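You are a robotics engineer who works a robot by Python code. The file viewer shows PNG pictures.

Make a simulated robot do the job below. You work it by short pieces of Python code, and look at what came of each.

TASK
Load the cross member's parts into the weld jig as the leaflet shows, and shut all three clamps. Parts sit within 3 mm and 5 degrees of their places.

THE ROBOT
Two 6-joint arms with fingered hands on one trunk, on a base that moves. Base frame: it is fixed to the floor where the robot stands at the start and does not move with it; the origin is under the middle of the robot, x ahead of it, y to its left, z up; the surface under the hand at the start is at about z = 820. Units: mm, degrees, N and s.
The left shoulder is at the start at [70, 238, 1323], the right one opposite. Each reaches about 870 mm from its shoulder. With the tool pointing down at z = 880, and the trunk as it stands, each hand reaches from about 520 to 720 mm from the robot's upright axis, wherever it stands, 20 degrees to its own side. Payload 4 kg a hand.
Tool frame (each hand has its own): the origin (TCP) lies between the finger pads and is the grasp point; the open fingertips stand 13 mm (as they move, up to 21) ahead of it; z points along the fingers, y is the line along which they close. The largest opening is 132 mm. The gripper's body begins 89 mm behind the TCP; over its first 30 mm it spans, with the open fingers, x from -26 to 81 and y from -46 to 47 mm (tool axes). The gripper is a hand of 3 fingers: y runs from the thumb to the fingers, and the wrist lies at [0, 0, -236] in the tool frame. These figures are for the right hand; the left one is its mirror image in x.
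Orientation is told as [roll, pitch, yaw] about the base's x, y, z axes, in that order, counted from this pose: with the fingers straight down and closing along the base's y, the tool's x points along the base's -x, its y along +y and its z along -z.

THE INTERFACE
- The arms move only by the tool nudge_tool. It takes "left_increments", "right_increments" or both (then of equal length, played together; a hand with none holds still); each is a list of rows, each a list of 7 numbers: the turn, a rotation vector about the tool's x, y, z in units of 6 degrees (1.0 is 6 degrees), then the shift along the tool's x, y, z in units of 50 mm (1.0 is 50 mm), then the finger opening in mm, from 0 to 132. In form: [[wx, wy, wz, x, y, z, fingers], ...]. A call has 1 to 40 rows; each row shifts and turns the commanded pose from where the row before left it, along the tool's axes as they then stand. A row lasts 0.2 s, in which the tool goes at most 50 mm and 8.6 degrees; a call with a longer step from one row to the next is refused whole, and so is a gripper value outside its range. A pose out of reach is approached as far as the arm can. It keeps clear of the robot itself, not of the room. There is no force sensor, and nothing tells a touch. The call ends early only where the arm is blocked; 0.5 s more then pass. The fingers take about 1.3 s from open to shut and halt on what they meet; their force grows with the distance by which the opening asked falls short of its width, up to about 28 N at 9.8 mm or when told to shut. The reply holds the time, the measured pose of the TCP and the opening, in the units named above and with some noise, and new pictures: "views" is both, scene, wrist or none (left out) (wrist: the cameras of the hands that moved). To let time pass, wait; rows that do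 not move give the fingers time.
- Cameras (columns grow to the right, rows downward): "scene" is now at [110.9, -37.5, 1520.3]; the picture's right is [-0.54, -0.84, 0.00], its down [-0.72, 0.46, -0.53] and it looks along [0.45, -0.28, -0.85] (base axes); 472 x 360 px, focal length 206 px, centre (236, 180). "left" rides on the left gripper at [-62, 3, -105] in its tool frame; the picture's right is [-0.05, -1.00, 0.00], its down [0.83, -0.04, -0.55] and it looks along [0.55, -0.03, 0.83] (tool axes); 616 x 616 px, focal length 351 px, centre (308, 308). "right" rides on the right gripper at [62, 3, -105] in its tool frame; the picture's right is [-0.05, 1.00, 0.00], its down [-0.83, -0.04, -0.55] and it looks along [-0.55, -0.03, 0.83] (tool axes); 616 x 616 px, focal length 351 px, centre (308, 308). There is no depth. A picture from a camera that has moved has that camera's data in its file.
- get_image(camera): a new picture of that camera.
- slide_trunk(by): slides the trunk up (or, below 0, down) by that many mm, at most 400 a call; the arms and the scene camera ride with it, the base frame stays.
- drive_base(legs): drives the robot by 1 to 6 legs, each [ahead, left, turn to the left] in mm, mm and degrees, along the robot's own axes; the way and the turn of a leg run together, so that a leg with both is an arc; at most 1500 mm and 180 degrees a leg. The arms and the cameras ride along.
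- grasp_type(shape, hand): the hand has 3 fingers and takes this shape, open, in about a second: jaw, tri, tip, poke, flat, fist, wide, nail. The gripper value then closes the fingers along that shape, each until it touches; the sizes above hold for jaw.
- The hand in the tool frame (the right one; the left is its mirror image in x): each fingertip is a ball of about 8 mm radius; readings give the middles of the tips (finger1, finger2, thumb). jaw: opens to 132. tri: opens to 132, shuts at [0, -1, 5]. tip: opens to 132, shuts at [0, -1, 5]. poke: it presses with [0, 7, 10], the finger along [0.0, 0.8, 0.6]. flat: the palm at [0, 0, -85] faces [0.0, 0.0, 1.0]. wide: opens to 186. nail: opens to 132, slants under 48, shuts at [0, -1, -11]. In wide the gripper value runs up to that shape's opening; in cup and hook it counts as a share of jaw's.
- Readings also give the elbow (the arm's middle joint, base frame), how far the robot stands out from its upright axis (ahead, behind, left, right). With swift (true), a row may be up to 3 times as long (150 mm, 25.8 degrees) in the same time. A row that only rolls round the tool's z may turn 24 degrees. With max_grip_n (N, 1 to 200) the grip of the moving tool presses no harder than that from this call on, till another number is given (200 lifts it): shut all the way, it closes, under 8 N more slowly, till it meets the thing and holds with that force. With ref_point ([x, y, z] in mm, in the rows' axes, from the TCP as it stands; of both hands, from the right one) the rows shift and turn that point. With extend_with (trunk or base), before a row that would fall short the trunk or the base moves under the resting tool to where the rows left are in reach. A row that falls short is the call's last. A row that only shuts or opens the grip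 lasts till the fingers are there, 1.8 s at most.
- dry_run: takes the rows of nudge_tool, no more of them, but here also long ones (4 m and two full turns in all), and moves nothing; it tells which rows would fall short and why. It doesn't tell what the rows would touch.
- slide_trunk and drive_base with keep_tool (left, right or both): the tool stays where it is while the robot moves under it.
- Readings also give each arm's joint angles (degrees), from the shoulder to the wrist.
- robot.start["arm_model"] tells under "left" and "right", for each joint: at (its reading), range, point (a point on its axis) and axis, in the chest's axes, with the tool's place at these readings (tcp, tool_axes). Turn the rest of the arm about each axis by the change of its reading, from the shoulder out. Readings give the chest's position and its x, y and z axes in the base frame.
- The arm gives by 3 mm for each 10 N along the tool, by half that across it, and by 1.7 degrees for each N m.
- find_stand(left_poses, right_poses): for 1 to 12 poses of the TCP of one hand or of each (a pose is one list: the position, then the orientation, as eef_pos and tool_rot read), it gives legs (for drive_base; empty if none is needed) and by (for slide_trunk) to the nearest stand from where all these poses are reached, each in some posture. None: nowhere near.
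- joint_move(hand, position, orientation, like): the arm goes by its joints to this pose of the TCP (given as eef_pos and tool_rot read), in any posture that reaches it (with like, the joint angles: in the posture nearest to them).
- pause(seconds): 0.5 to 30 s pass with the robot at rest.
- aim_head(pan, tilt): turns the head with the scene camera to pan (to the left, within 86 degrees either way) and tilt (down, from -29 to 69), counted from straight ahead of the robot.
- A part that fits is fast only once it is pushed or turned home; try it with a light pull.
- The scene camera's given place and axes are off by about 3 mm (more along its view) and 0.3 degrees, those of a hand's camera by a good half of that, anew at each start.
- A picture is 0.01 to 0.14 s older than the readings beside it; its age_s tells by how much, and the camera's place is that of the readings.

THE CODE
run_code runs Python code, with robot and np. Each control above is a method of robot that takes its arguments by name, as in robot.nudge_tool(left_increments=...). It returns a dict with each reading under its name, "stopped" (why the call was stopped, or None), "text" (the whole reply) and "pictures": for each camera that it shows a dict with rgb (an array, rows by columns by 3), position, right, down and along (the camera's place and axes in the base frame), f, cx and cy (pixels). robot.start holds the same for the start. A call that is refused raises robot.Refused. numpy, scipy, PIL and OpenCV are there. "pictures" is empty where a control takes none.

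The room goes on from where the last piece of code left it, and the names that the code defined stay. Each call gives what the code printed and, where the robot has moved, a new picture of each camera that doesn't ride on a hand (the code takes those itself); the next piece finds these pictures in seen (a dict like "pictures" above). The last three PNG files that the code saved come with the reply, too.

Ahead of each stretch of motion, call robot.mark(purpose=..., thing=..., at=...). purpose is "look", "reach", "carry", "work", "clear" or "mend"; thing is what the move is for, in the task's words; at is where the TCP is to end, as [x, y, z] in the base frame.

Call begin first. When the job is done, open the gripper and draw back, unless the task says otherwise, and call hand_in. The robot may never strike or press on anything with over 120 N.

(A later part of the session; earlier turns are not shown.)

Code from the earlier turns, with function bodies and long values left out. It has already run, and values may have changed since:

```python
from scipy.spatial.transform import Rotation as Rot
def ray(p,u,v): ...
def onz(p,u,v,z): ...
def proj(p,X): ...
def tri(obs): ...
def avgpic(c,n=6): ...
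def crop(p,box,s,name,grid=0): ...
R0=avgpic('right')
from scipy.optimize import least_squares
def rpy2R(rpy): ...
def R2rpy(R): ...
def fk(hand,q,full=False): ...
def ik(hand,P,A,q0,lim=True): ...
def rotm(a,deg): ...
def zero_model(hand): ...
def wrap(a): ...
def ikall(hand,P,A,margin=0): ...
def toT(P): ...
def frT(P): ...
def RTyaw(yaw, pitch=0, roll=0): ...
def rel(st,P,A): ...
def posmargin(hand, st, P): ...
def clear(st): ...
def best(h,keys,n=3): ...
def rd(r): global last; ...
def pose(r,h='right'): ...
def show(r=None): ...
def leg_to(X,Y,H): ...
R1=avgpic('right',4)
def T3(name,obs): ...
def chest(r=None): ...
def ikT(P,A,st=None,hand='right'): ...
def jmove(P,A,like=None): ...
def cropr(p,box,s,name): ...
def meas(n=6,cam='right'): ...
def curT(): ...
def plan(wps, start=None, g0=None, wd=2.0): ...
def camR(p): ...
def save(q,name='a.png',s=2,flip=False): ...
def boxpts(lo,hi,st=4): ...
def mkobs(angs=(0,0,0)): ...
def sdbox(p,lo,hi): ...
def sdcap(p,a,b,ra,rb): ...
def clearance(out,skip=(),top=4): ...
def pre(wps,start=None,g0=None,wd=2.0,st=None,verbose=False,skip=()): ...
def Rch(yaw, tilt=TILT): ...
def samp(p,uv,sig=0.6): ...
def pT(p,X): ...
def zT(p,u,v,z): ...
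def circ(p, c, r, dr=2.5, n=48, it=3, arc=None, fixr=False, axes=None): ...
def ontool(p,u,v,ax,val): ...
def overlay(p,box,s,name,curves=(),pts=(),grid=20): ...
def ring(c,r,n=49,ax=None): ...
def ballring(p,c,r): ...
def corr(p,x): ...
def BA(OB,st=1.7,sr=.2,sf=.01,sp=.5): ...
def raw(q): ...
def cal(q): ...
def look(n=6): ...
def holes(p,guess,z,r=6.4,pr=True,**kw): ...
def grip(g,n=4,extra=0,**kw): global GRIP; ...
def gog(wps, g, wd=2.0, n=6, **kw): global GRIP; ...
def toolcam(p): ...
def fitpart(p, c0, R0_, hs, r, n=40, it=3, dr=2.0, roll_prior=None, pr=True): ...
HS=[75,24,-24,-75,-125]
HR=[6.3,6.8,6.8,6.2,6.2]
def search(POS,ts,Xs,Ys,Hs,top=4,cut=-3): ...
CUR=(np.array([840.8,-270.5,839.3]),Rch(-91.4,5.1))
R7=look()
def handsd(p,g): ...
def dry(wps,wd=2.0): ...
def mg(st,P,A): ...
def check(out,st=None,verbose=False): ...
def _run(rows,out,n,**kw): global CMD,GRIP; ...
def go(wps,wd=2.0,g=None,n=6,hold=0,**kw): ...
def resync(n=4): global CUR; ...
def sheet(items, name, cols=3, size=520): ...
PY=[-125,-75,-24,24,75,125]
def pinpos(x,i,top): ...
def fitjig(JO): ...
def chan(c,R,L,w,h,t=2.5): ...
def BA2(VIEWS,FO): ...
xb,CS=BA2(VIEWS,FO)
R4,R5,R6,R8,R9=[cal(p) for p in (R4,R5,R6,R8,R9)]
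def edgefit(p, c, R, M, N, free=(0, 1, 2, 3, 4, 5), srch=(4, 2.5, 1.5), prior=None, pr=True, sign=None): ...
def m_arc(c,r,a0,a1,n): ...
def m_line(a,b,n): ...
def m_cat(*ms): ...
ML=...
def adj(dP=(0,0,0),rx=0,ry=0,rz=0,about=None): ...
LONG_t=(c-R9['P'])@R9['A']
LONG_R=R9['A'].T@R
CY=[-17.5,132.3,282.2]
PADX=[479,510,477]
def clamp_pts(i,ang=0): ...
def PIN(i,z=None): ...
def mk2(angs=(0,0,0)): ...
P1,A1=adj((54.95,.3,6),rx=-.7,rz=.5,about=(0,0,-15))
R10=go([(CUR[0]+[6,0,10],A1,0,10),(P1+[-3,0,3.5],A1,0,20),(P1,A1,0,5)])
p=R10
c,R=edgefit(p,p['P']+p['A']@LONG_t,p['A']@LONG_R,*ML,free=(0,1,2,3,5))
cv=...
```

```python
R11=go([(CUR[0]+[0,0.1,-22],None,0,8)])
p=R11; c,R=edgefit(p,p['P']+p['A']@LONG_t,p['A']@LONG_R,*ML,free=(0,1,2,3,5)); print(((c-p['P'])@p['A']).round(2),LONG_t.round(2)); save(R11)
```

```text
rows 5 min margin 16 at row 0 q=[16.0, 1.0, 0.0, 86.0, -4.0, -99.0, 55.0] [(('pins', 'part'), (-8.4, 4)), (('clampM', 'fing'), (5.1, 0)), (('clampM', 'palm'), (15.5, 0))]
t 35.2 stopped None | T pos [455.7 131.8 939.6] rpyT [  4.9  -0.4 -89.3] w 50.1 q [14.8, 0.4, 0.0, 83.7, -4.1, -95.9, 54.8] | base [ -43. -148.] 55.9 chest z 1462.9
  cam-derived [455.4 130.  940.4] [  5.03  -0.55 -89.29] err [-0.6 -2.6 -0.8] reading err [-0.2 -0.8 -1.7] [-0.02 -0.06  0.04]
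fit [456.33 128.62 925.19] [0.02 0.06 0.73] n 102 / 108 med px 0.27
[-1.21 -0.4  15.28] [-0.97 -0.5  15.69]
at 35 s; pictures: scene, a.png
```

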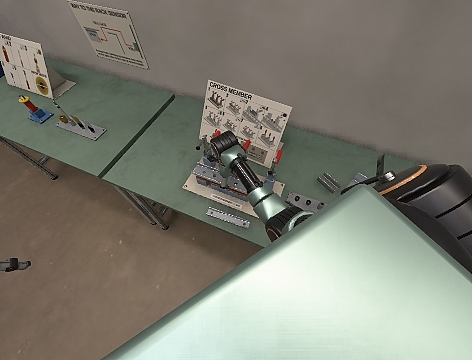

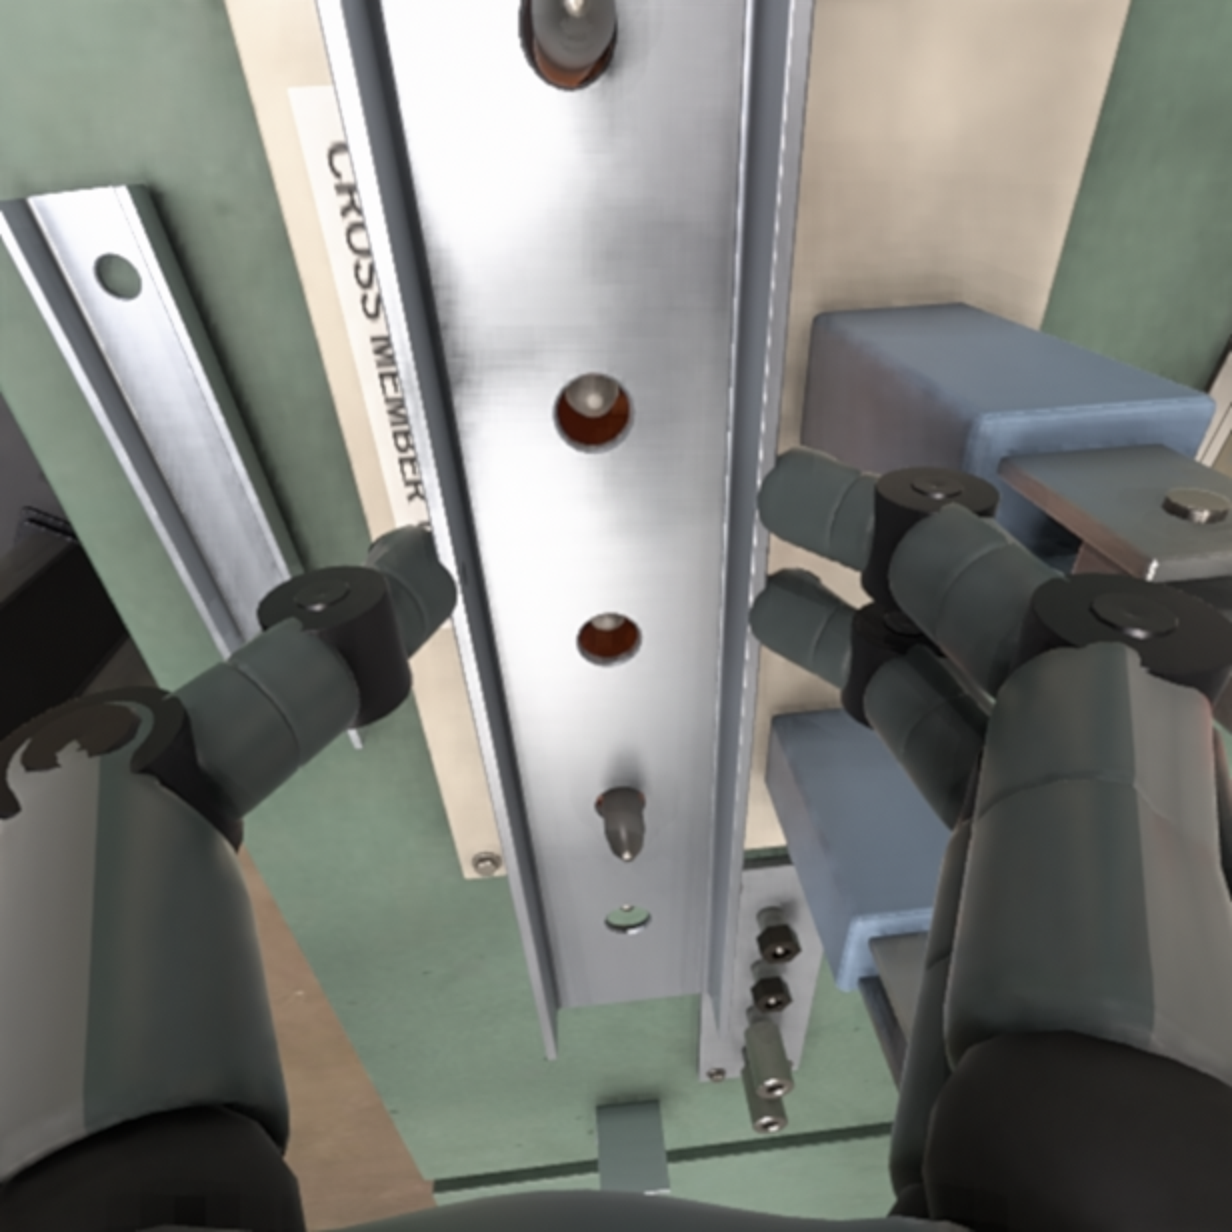

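```python
R12=go([(CUR[0]+[.4,0.3,-10],None,0,7),(CUR[0]+[.5,0.3,-29.5],None,0,7)])
p=R12; c,R=edgefit(p,p['P']+p['A']@LONG_t,p['A']@LONG_R,*ML,free=(0,1,2,3,5)); print(((c-p['P'])@p['A']).round(2),LONG_t.round(2)); save(R12)
```

```text
rows 7 min margin 19 at row 6 q=[15.0, 1.0, 0.0, 77.0, -4.0, -90.0, 55.0] [(('pins', 'part'), (-9.2, 6)), (('postM', 'fing'), (14.0, 6)), (('clampM', 'fing'), (15.0, 0))]
t 36.9 stopped None | T pos [455.  133.2 911.5] rpyT [  4.9  -0.4 -89.3] w 50.1 q [14.9, 0.4, 0.0, 78.3, -4.0, -90.7, 55.2] | base [ -43. -148.] 55.9 chest z 1462.9
  cam-derived [455.7 132.3 910.9] [  4.97  -0.49 -89.35] err [-0.6  0.2 -0.3] reading err [-1.3  1.1  0.3] [ 0.   -0.   -0.05]
fit [456.71 130.86 895.47] [-0.06  0.12  0.61] n 92 / 108 med px 0.26
[-1.29 -0.34 15.48] [-0.97 -0.5  15.69]
at 37 s; pictures: scene, a.png
```

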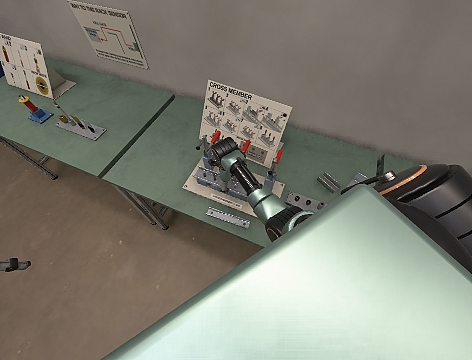

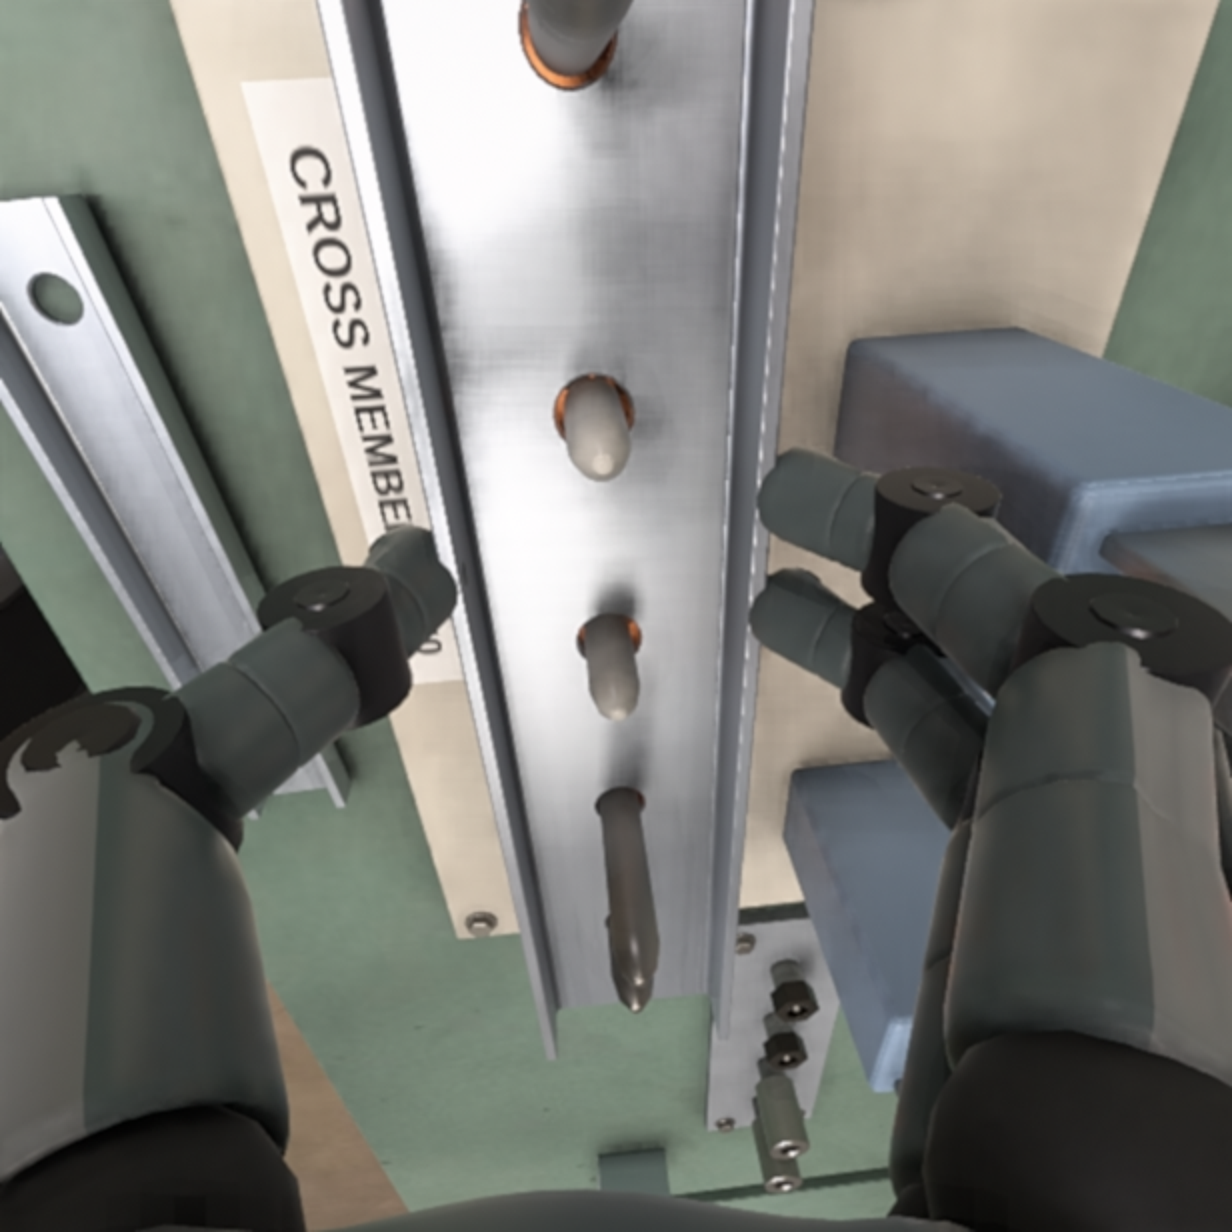

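```python
cR0,cR1=CS['R0'],CS['R1']
s1=T3('s1',[(cR0,224.7,267.5),(cR1,172,14.3)]); s2=T3('s2',[(cR0,248.7,288),(cR1,189.7,60.7)])
T3('flange far',[(cR0,247.7,314),(cR1,177,87.5)]); T3('flange near',[(cR0,269,298.3),(cR1,210,78)])
d=s2-s1; SM_c=(s1+s2)/2; SM_yaw=np.degrees(np.arctan2(d[1],d[0]))-90; print(SM_c,SM_yaw,np.linalg.norm(d))
HELD=None
As=Rch(-90+SM_yaw,5)
W=[(CUR[0]+[0,0,36],None,64,20),((408,70,965),None,64),((408,-80,962),Rch(-95,5),64),((560,-190,945),Rch(-108,5),64),((*SM_c[:2],915),As,64)]
o=pre(W,g0=64,verbose=True)
```

```text
s1 [ 672.4 -288.   825. ] [[0.1, -0.0], [-0.0, -0.0]]
s2 [ 696.3 -246.1  824. ] [[-0.0, -0.0], [0.0, 0.0]]
flange far [ 727.8 -236.9  847.2] [[0.1, -0.0], [-0.1, -0.1]]
flange near [ 689.4 -213.   847.5] [[0.3, -0.1], [-0.3, -0.1]]
[ 684.33251672 -267.05641814  824.48031406] -29.790391131330395 48.21108302232949
[456. 132. 916.] [  5.  -0. -89.] [ 15.   1.   0.  78.  -4. -91.  55.] 19
[456. 132. 930.] [  5.  -0. -89.] [ 15.   1.   0.  81.  -4. -94.  55.] 19
[448. 122. 946.] [  5.  -0. -89.] [ 13.   1.   0.  87.  -4. -97.  55.] 18
[430.  98. 957.] [  5.  -0. -89.] [   8.    0.    0.   95.   -4. -101.   55.] 14
[413.  64. 963.] [  5.  -0. -90.] [   1.    1.    0.  104.   -3. -103.   55.] 12
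[408.  26. 964.] [  5.  -0. -91.] [  -5.    6.    0.  111.    1. -103.   58.] 12
[408. -15. 963.] [  5.  -0. -93.] [ -11.   13.    0.  116.    8. -102.   63.] 13
[410. -54. 962.] [  5.  -0. -94.] [-18.  22.   0. 120.  16. -98.  70.] 17
[424. -87. 960.] [  5.  -0. -96.] [-23.  33.   0. 121.  25. -92.  78.] 23
[ 453. -113.  957.] [  5.   0. -99.] [-26.  44.   0. 118.  34. -84.  85.] 26
[ 486. -136.  953.] [   5.    0. -102.] [-29.  54.   0. 114.  41. -76.  89.] 30
[ 519. -160.  950.] [   5.    0. -104.] [-32.  62.   0. 109.  48. -68.  90.] 34
[ 551. -183.  945.] [   5.    0. -107.] [-34.  67.   0. 103.  54. -62.  89.] 32
[ 585. -205.  939.] [   5.    0. -110.] [-33.  68.   0.  95.  59. -59.  85.] 33
[ 618. -226.  931.] [   5.    0. -114.] [-28.  66.   0.  87.  62. -59.  79.] 38
[ 652. -247.  923.] [   5.    0. -117.] [-22.  63.   0.  76.  63. -60.  72.] 44
[ 676. -262.  917.] [   5.    0. -119.] [-16.  60.   0.  68.  63. -62.  66.] 50
[ 684. -267.  915.] [   5.    0. -120.] [-14.  59.   0.  65.  62. -62.  64.] 52
rows 18 min margin 12 at row 5 q=[-5.0, 6.0, 0.0, 111.0, 1.0, -103.0, 58.0] [(('clampR', 'cam'), (5.2, 9)), (('postM', 'fing'), (10.3, 0)), (('pins', 'fing'), (13.0, 4)), (('clampR', 'fing'), (15.7, 6))]
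at 37 s; pictures: none, as the robot has not moved
```

```python
As=Rch(-90+SM_yaw,2.5)
W=[(CUR[0]+[0,0,36],None,64,20),((408,70,960),None,64),((408,-112,952),Rch(-95,5),64),((560,-205,935),Rch(-108,5),64),((*SM_c[:2],895),As,64)]
o=pre(W,g0=64)
robot.mark(purpose='clear',thing='long channel',at=frT(CUR[0]+[0,0,36]).tolist())
R13=_run([[0,0,0,0,0,0,64]],None,4)
p=R13; c,R=edgefit(p,p['P']+p['A']@LONG_t,p['A']@LONG_R,*ML,free=(0,1,2,3,5)); print(((c-p['P'])@p['A']).round(2),LONG_t.round(2)); save(R13)
```

```text
rows 18 min margin 13 at row 4 q=[0.0, 2.0, 0.0, 104.0, -3.0, -102.0, 55.0] [(('postM', 'fing'), (10.3, 0)), (('pins', 'fing'), (11.1, 4)), (('clampM', 'fing'), (16.1, 0)), (('clampM', 'palm'), (17.1, 1))]
t 38.1 stopped None | T pos [454.7 133.3 911.7] rpyT [  5.   -0.4 -89.3] w 63.6 q [15.0, 0.4, 0.0, 78.2, -4.1, -90.5, 55.2] | base [ -43. -148.] 55.9 chest z 1461.6
fit [456.76 131.27 895.28] [-0.01  0.01  0.72] n 93 / 108 med px 0.27
[-1.35 -0.24 17.03] [-0.97 -0.5  15.69]
at 38 s; pictures: scene, a.png
```

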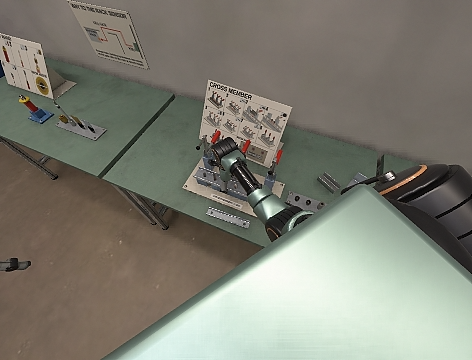

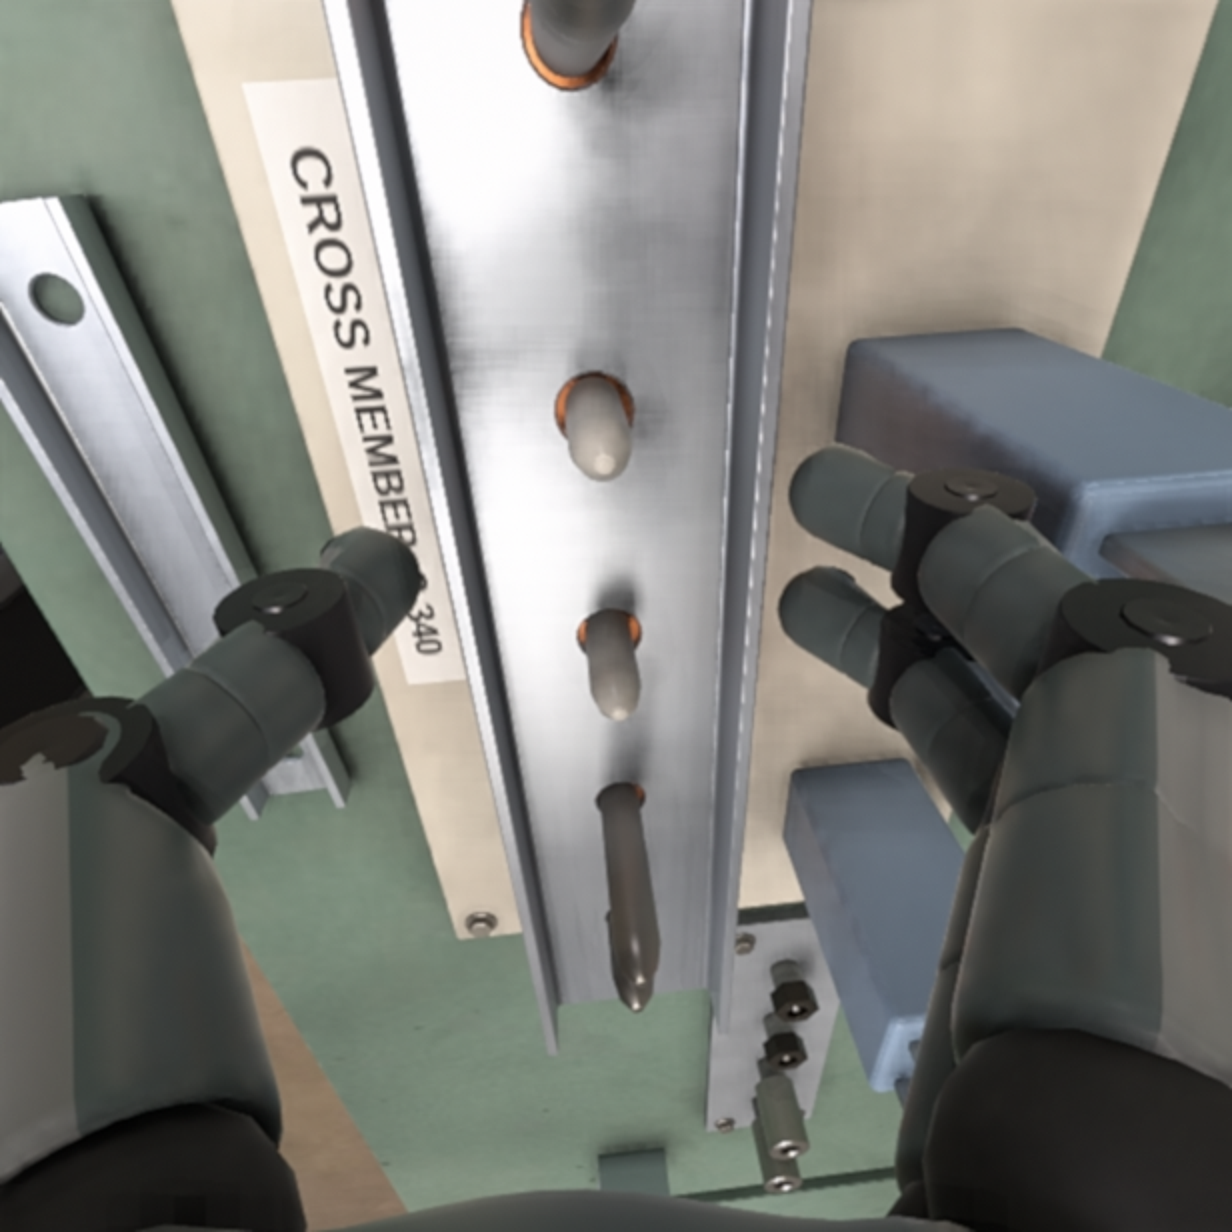

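```python
robot.mark(purpose='reach',thing='short channel',at=frT([*SM_c[:2],847]).tolist())
W=[(CUR[0]+[0,0,36],None,64,20),((408,70,960),None,64),((408,-112,952),Rch(-95,5),64),((560,-205,935),Rch(-108,5),62),((*SM_c[:2],880),As,62)]
R14=go(W); save(R14)
```

```text
rows 18 min margin 13 at row 4 q=[0.0, 2.0, 0.0, 105.0, -3.0, -102.0, 55.0] [(('postM', 'fing'), (10.8, 0)), (('pins', 'fing'), (12.0, 4)), (('clampM', 'fing'), (16.5, 0))]
t 42.7 stopped None | T pos [ 682.4 -267.1  879.2] rpyT [   2.7   -0.4 -119.9] w 62.4 q [-6.0, 52.8, 0.0, 54.5, 58.9, -62.8, 56.3] | base [ -43. -148.] 55.9 chest z 1462.7
  cam-derived [ 682.8 -268.   879.4] [   2.62   -0.22 -119.9 ] err [-1.6 -0.9 -0.6] reading err [-1.9 -0.1 -0.8] [-0.25  0.01 -0.11]
at 43 s; pictures: scene, a.png
```

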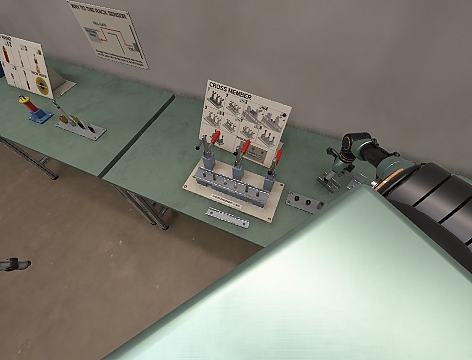

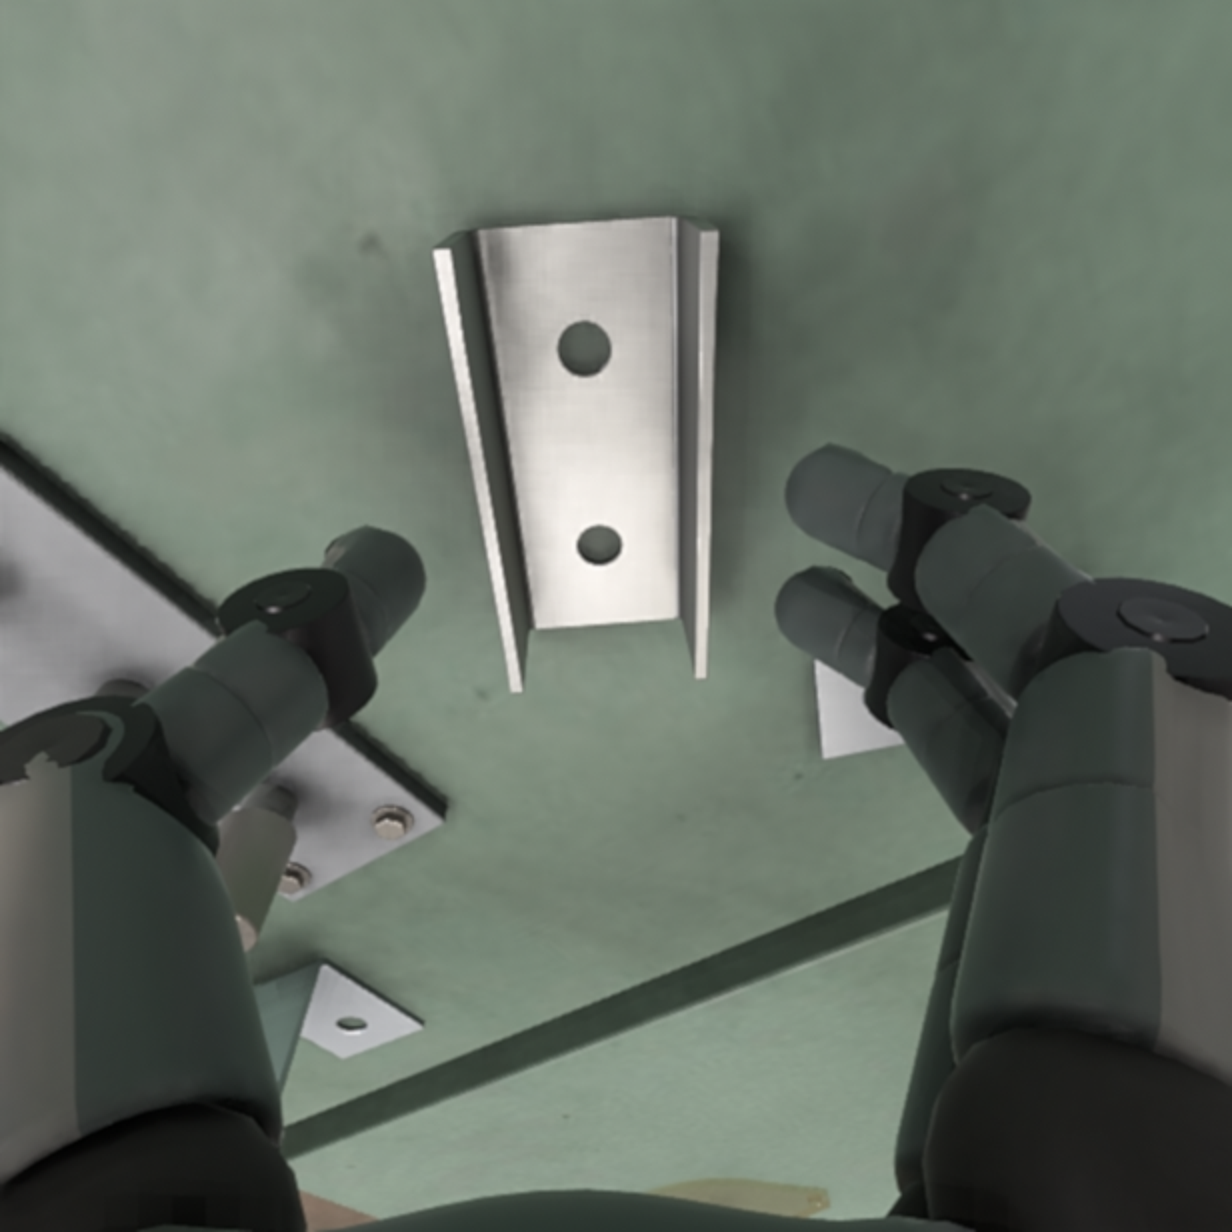

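```python
p=R14
for z in (824,825):
    h=holes(p,[s2,s1],z,6); print(np.linalg.norm(h[0]-h[1]),h.mean(0),np.degrees(np.arctan2(*(h[0]-h[1])[[1,0]]))-90)
c=h.mean(0); R=rotm([0,0,1],np.degrees(np.arctan2(*(h[0]-h[1])[[1,0]]))-90)
loc=lambda u,v,z:((zT(p,u,v,c[2]+z)-c)@R).round(1)
print('web corners',loc(239,115,0),loc(337.5,108.5,0),loc(267.5,314.5,0),loc(338.5,309,0))
for z in (20,22,23,24,26): print(z,loc(216.8,125,z),loc(225,124.5,z),loc(350.5,115.7,z),loc(359.3,115.2,z),loc(255.5,346,z),loc(353.2,338.5,z))
```

```text
[ 694.29 -246.86  824.  ] r 5.8 e 0.04
   [ 670.53 -288.78  824.  ] r 5.66 e 0.08
48.185533129320774 [ 682.41111791 -267.81619237  824.        ] -29.54184686987488
   [ 694.41 -246.66  825.  ] r 5.77 e 0.05
   [ 670.79 -288.31  825.  ] r 5.62 e 0.09
47.88250878478706 [ 682.599867   -267.48675119  825.        ] -29.550134630053968
web corners [-19.1  47.9   0. ] [19.9 47.8  0. ] [-19.4 -48.3   0. ] [ 19.6 -48.1   0. ]
20 [-24.7  46.9  20. ] [-21.9  46.9  20. ] [22.  46.9 20. ] [25.1 46.9 20. ] [-25.2 -53.3  20. ] [ 24.6 -53.3  20. ]
22 [-24.4  47.1  22. ] [-21.6  47.1  22. ] [21.7 47.1 22. ] [24.8 47.1 22. ] [-24.8 -51.7  22. ] [ 24.3 -51.6  22. ]
23 [-24.2  47.2  23. ] [-21.4  47.2  23. ] [21.6 47.2 23. ] [24.6 47.2 23. ] [-24.6 -50.9  23. ] [ 24.1 -50.8  23. ]
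24 [-24.   47.3  24. ] [-21.2  47.3  24. ] [21.4 47.3 24. ] [24.4 47.3 24. ] [-24.4 -50.   24. ] [ 23.9 -50.   24. ]
26 [-23.6  47.5  26. ] [-20.9  47.5  26. ] [21.1 47.5 26. ] [24.1 47.5 26. ] [-24.1 -48.4  26. ] [ 23.6 -48.3  26. ]
at 43 s; pictures: none, as the robot has not moved
```

```python
P1,A1=adj((-.3,.4,-29.7),rz=.35)
R15=go([(P1,A1,60,12)],g=0)
MS=m_cat(m_arc((0,24,0),5.75,-20,200,20),m_arc((0,-24,0),5.75,-10,190,18),m_line((-17,-48,0),(17,-48,0),8),m_line((-17,48,0),(17,48,0),8),
         m_line((-23.8,-46,26.5),(-23.8,46,26.5),20),m_line((-21,-46,26.5),(-21,46,26.5),20),m_line((23.8,-46,26.5),(23.8,46,26.5),20),m_line((21,-46,26.5),(21,46,26.5),20))
c14,R_14=edgefit(R14,(682.5,-267.6,824.6),R,*MS,srch=(2,1.5))
p=R15; c,R=edgefit(p,c14,R_14,*MS,srch=(3,2,1.5)); SM_t=(c-p['P'])@p['A']; SM_R=p['A'].T@R; print(SM_t)
overlay(p,(130,80,480,450),3.5,'a.png',pts=c+MS[0]@R.T)
```

```text
rows 5 min margin 41 at row 4 q=[2.0, 48.0, 0.0, 43.0, 54.0, -60.0, 49.0] [(('clampR', 'cam'), (155.9, 4)), (('clampR', 'palm'), (191.1, 4)), (('postR', 'cam'), (197.0, 4))]
t 45.4 stopped None | T pos [ 682.5 -266.9  850.5] rpyT [   2.5   -0.3 -119.4] w 42.2 q [0.6, 48.0, 0.0, 44.8, 54.8, -60.6, 50.2] | base [ -43. -148.] 55.9 chest z 1462.7
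  cam-derived [ 683.8 -265.9  849.4] [   2.56   -0.31 -119.5 ] err [ 0.5  0.9 -0.6] reading err [-0.7  0.   0.5] [-0.06  0.09  0.02]
fit [ 682.55 -267.67  824.77] [ -0.22  -0.21 -29.61] n 134 / 134 med px 0.24
fit [ 684.01 -266.78  824.83] [ -0.23  -0.08 -29.73] n 130 / 134 med px 0.25
[-0.48617509 -0.49297407 24.55418684]
at 45 s; pictures: scene, a.png
```

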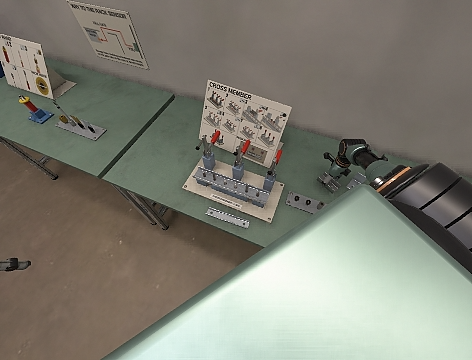

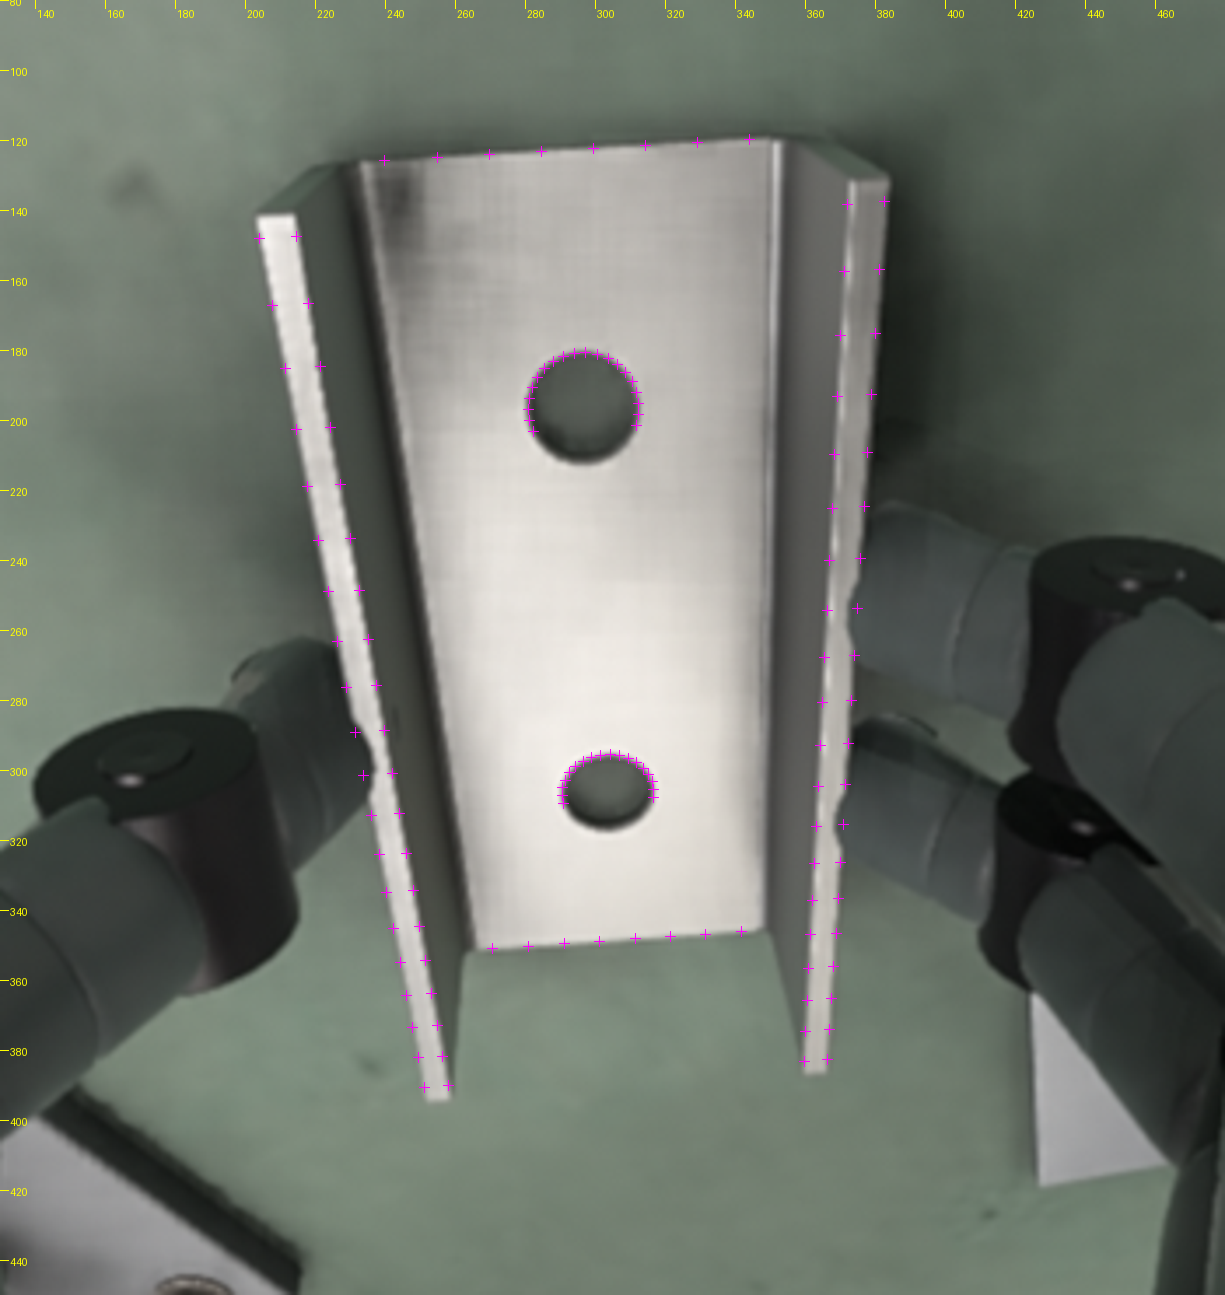

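```python
HELD=(SM_t,SM_R,((-23.8,-48,-3),(23.8,48,26.5)),44)
def place_pose(c,Rp,t,Rin): # hand pose that puts the held part at c,Rp
    A=Rp@Rin.T; return np.array(c)-A@t,A
JR=rotm([0,0,1],.58); JC=np.array([457.05,131.6,0])
P1,A1=place_pose(JC+[0,0,926.5],JR@rotm([1,0,0],-.2),SM_t,SM_R); print(P1,R2rpy(A1))
robot.mark(purpose='carry',thing='short channel',at=frT(P1-[0,0,28]).tolist())
W=[(CUR[0]+[0,0,40],None,0,16),((640,-250,925),Rch(-115,2.5),0),((550,-200,935),Rch(-108,2.5),0),((402,-112,950),Rch(-95,2.5),0),((402,112,955),A1,0),(P1+[-12,0,3],A1,0,25),(P1,A1,0,8)]
pre(W)
R16=go(W)
p=R16; c,R=edgefit(p,p['P']+p['A']@SM_t,p['A']@SM_R,*MS,srch=(4,2,1.5)); print(((c-p['P'])@p['A']).round(2))
overlay(p,(130,0,480,500),2.8,'a.png',[(ring(PIN(i),1.8),(0,255,255)) for i in range(5)],pts=c+MS[0][::3]@R.T)
```

```text
[456.473552   132.19627488 951.04994186] [  2.47533003  -0.2758179  -89.19010295]
rows 22 min margin 12 at row 15 q=[-0.0, 2.0, 0.0, 104.0, 0.0, -103.0, 57.0] [(('pins', 'part'), (3.7, 21)), (('clampM', 'fing'), (8.1, 21)), (('clampM', 'palm'), (11.1, 21)), (('pins', 'fing'), (19.9, 15))]
rows 22 min margin 12 at row 15 q=[-0.0, 2.0, 0.0, 104.0, 0.0, -103.0, 57.0] [(('pins', 'part'), (3.7, 21)), (('clampM', 'fing'), (8.1, 21)), (('clampM', 'palm'), (11.1, 21))]
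t 50.7 stopped None | T pos [457.1 132.1 951.7] rpyT [  2.7  -0.3 -89.1] w 42.1 q [16.2, 1.9, 0.0, 84.1, -0.6, -98.8, 54.8] | base [ -43. -148.] 55.9 chest z 1462.3
  cam-derived [457.  131.9 953. ] [  2.66  -0.33 -89.19] err [ 0.5 -0.3  2. ] reading err [ 0.6 -0.1  0.7] [-0.05 -0.19 -0.  ]
fit [457.76 131.59 929.02] [ 0.56 -0.38  0.65] n 125 / 134 med px 0.29
[-0.18 -0.38 24.02]
at 51 s; pictures: scene, a.png
```

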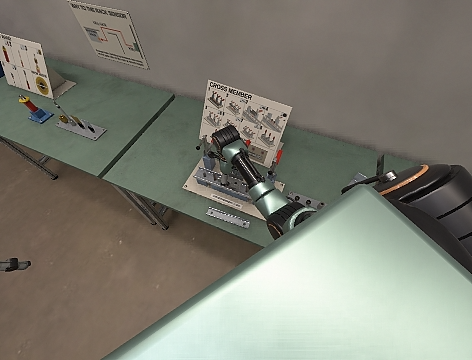

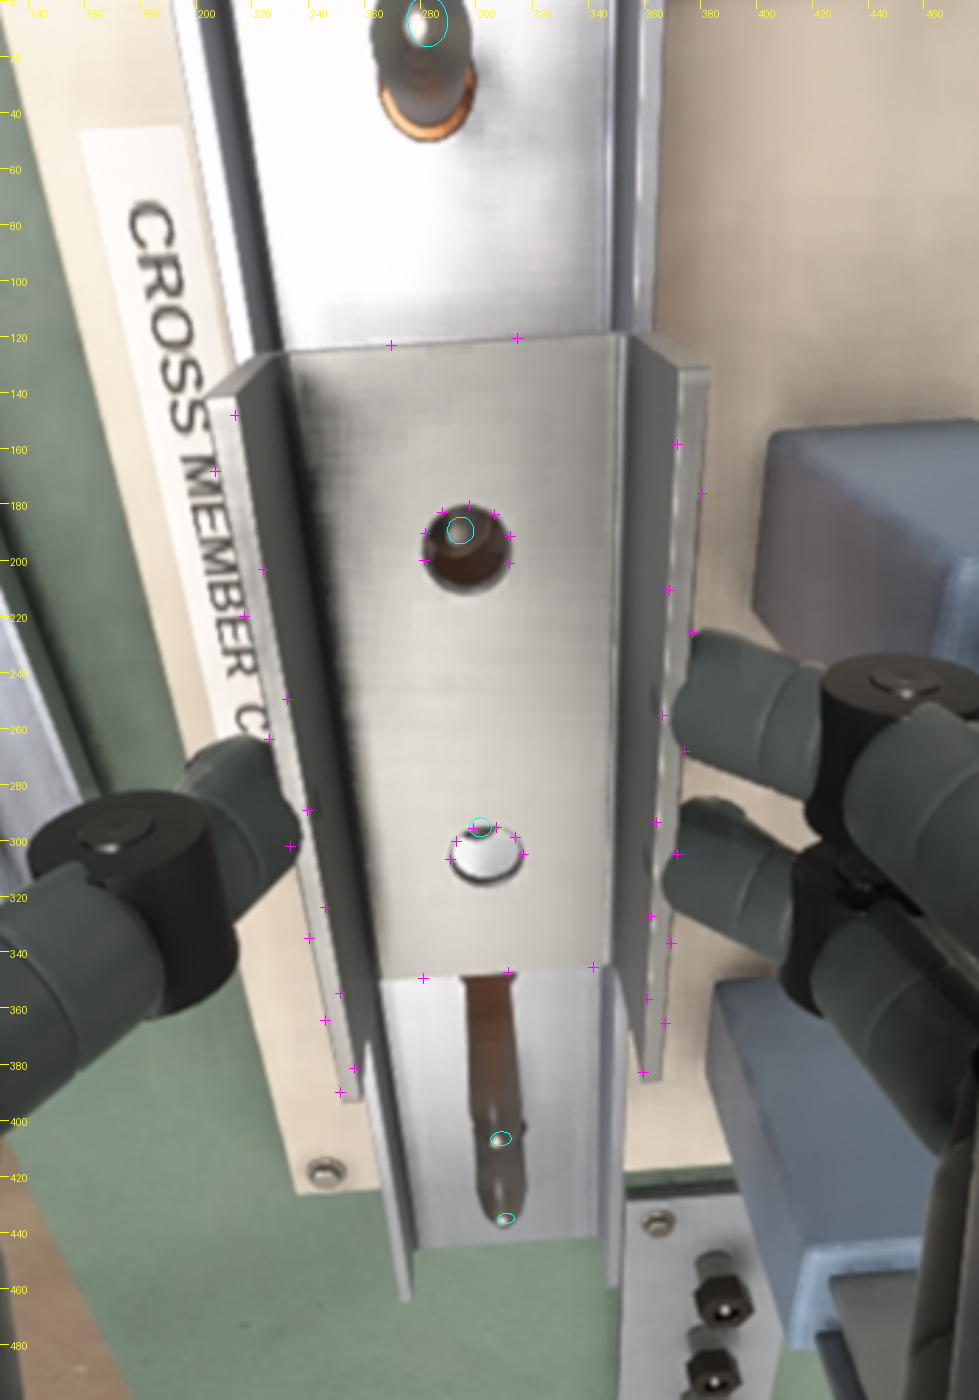

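```python
P1,A1=adj((-.95,-.3,-3),rx=-.3,about=(0,0,-24))
R17=go([(P1,A1,0,4),(P1+[0,0,-26],A1,0,7)])
p=R17; c,R=edgefit(p,p['P']+p['A']@SM_t,p['A']@SM_R,*MS,srch=(4,2,1.5)); print(((c-p['P'])@p['A']).round(2)); save(p)
```

```text
rows 7 min margin 17 at row 0 q=[17.0, 2.0, 0.0, 83.0, -1.0, -98.0, 55.0] [(('pins', 'part'), (-14.7, 5)), (('clampM', 'fing'), (8.3, 0)), (('clampM', 'palm'), (11.3, 0))]
t 52.5 stopped None | T pos [455.7 132.3 922.9] rpyT [  2.7  -0.4 -89.3] w 42.1 q [15.9, 1.6, 0.0, 79.2, -0.8, -93.7, 54.9] | base [ -43. -148.] 55.9 chest z 1462.3
  cam-derived [455.9 132.4 922.3] [  2.6   -0.37 -89.25] err [ 0.1  0.5 -0.3] reading err [-0.   0.4  0.3] [ 0.23  0.01 -0.09]
fit [456.66 132.07 898.11] [ 0.56 -0.48  0.55] n 129 / 134 med px 0.26
[-0.21 -0.38 24.21]
at 53 s; pictures: scene, a.png
```

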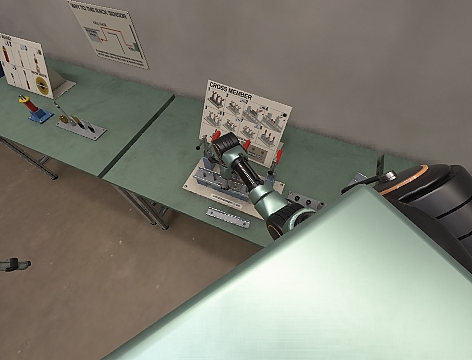

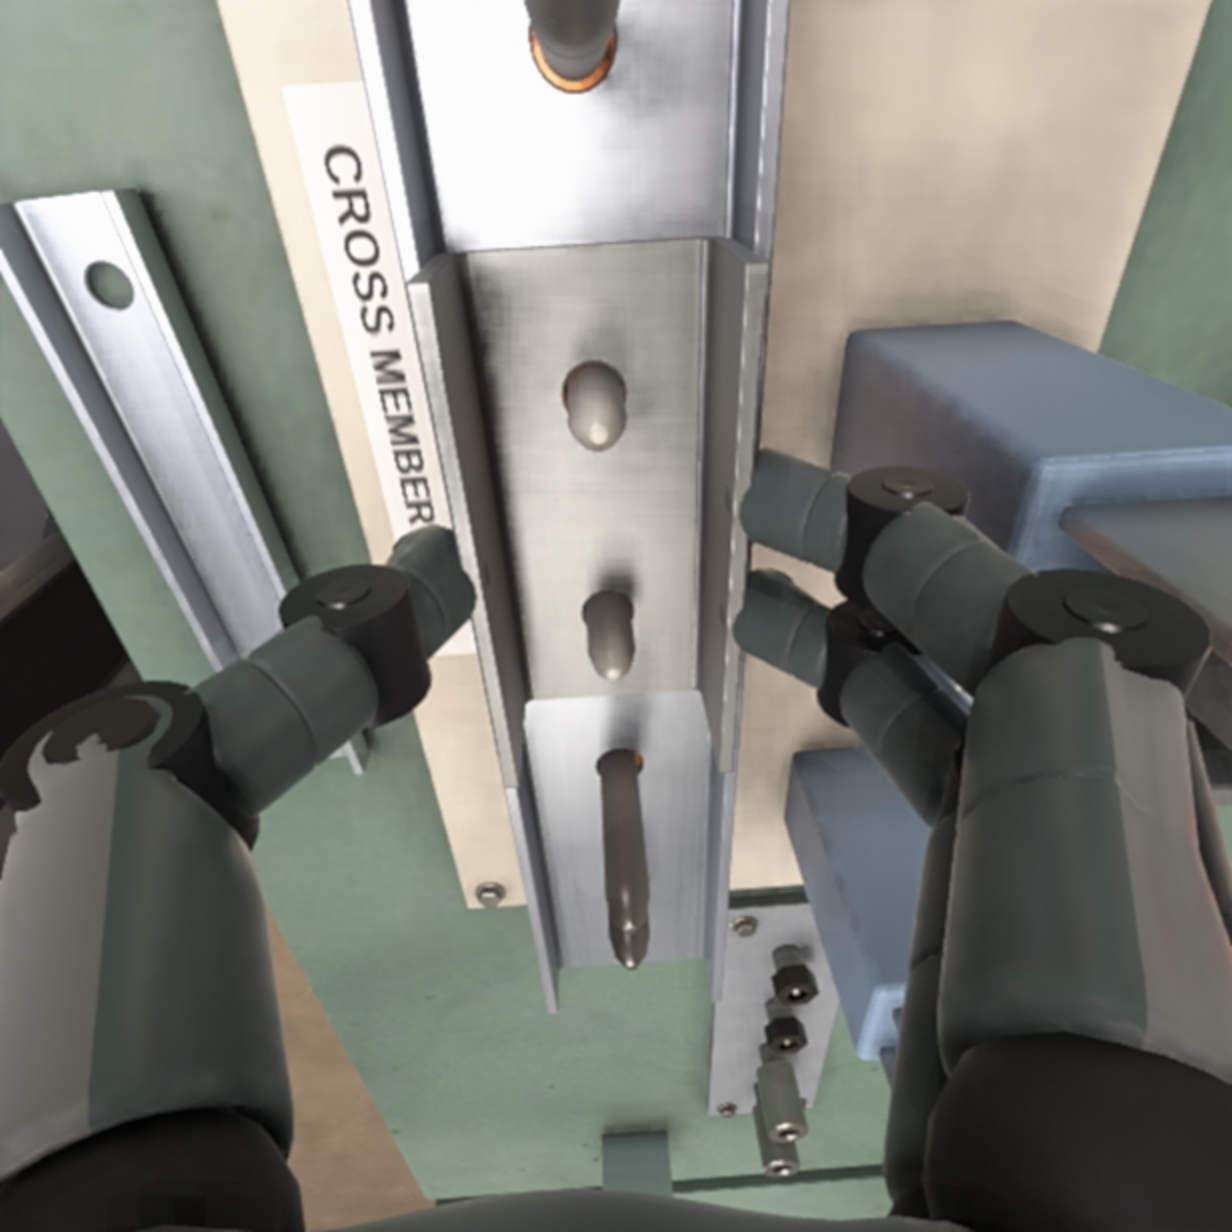

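```python
sheet([(R0,(344,219),16),(R0,(307,207),16),(R1,(327,14),16),(raw(R8),(443,400),24),(raw(R8),(433,434),24),(raw(R7),(35,215),45)],'a.png')
print('finger mid',ontool(R17,553,303,0,22),'distal',ontool(R17,453,243,0,21),'thumb mid',ontool(R17,48,364,0,11),'distal',ontool(R17,173,297,0,9)); print(R17['tips'])
```

```text
finger mid [ 22.          49.9578179  -48.35747221] distal [ 21.          42.2265324  -16.59414577] thumb mid [ 11.         -53.87383952 -47.25845486] distal [  9.         -36.25687743 -18.00895652]
[[ 12.   28.4   4.8]
 [-11.7  29.4   5.5]
 [ -0.3 -29.3   4.4]]
at 53 s; pictures: a.png
```

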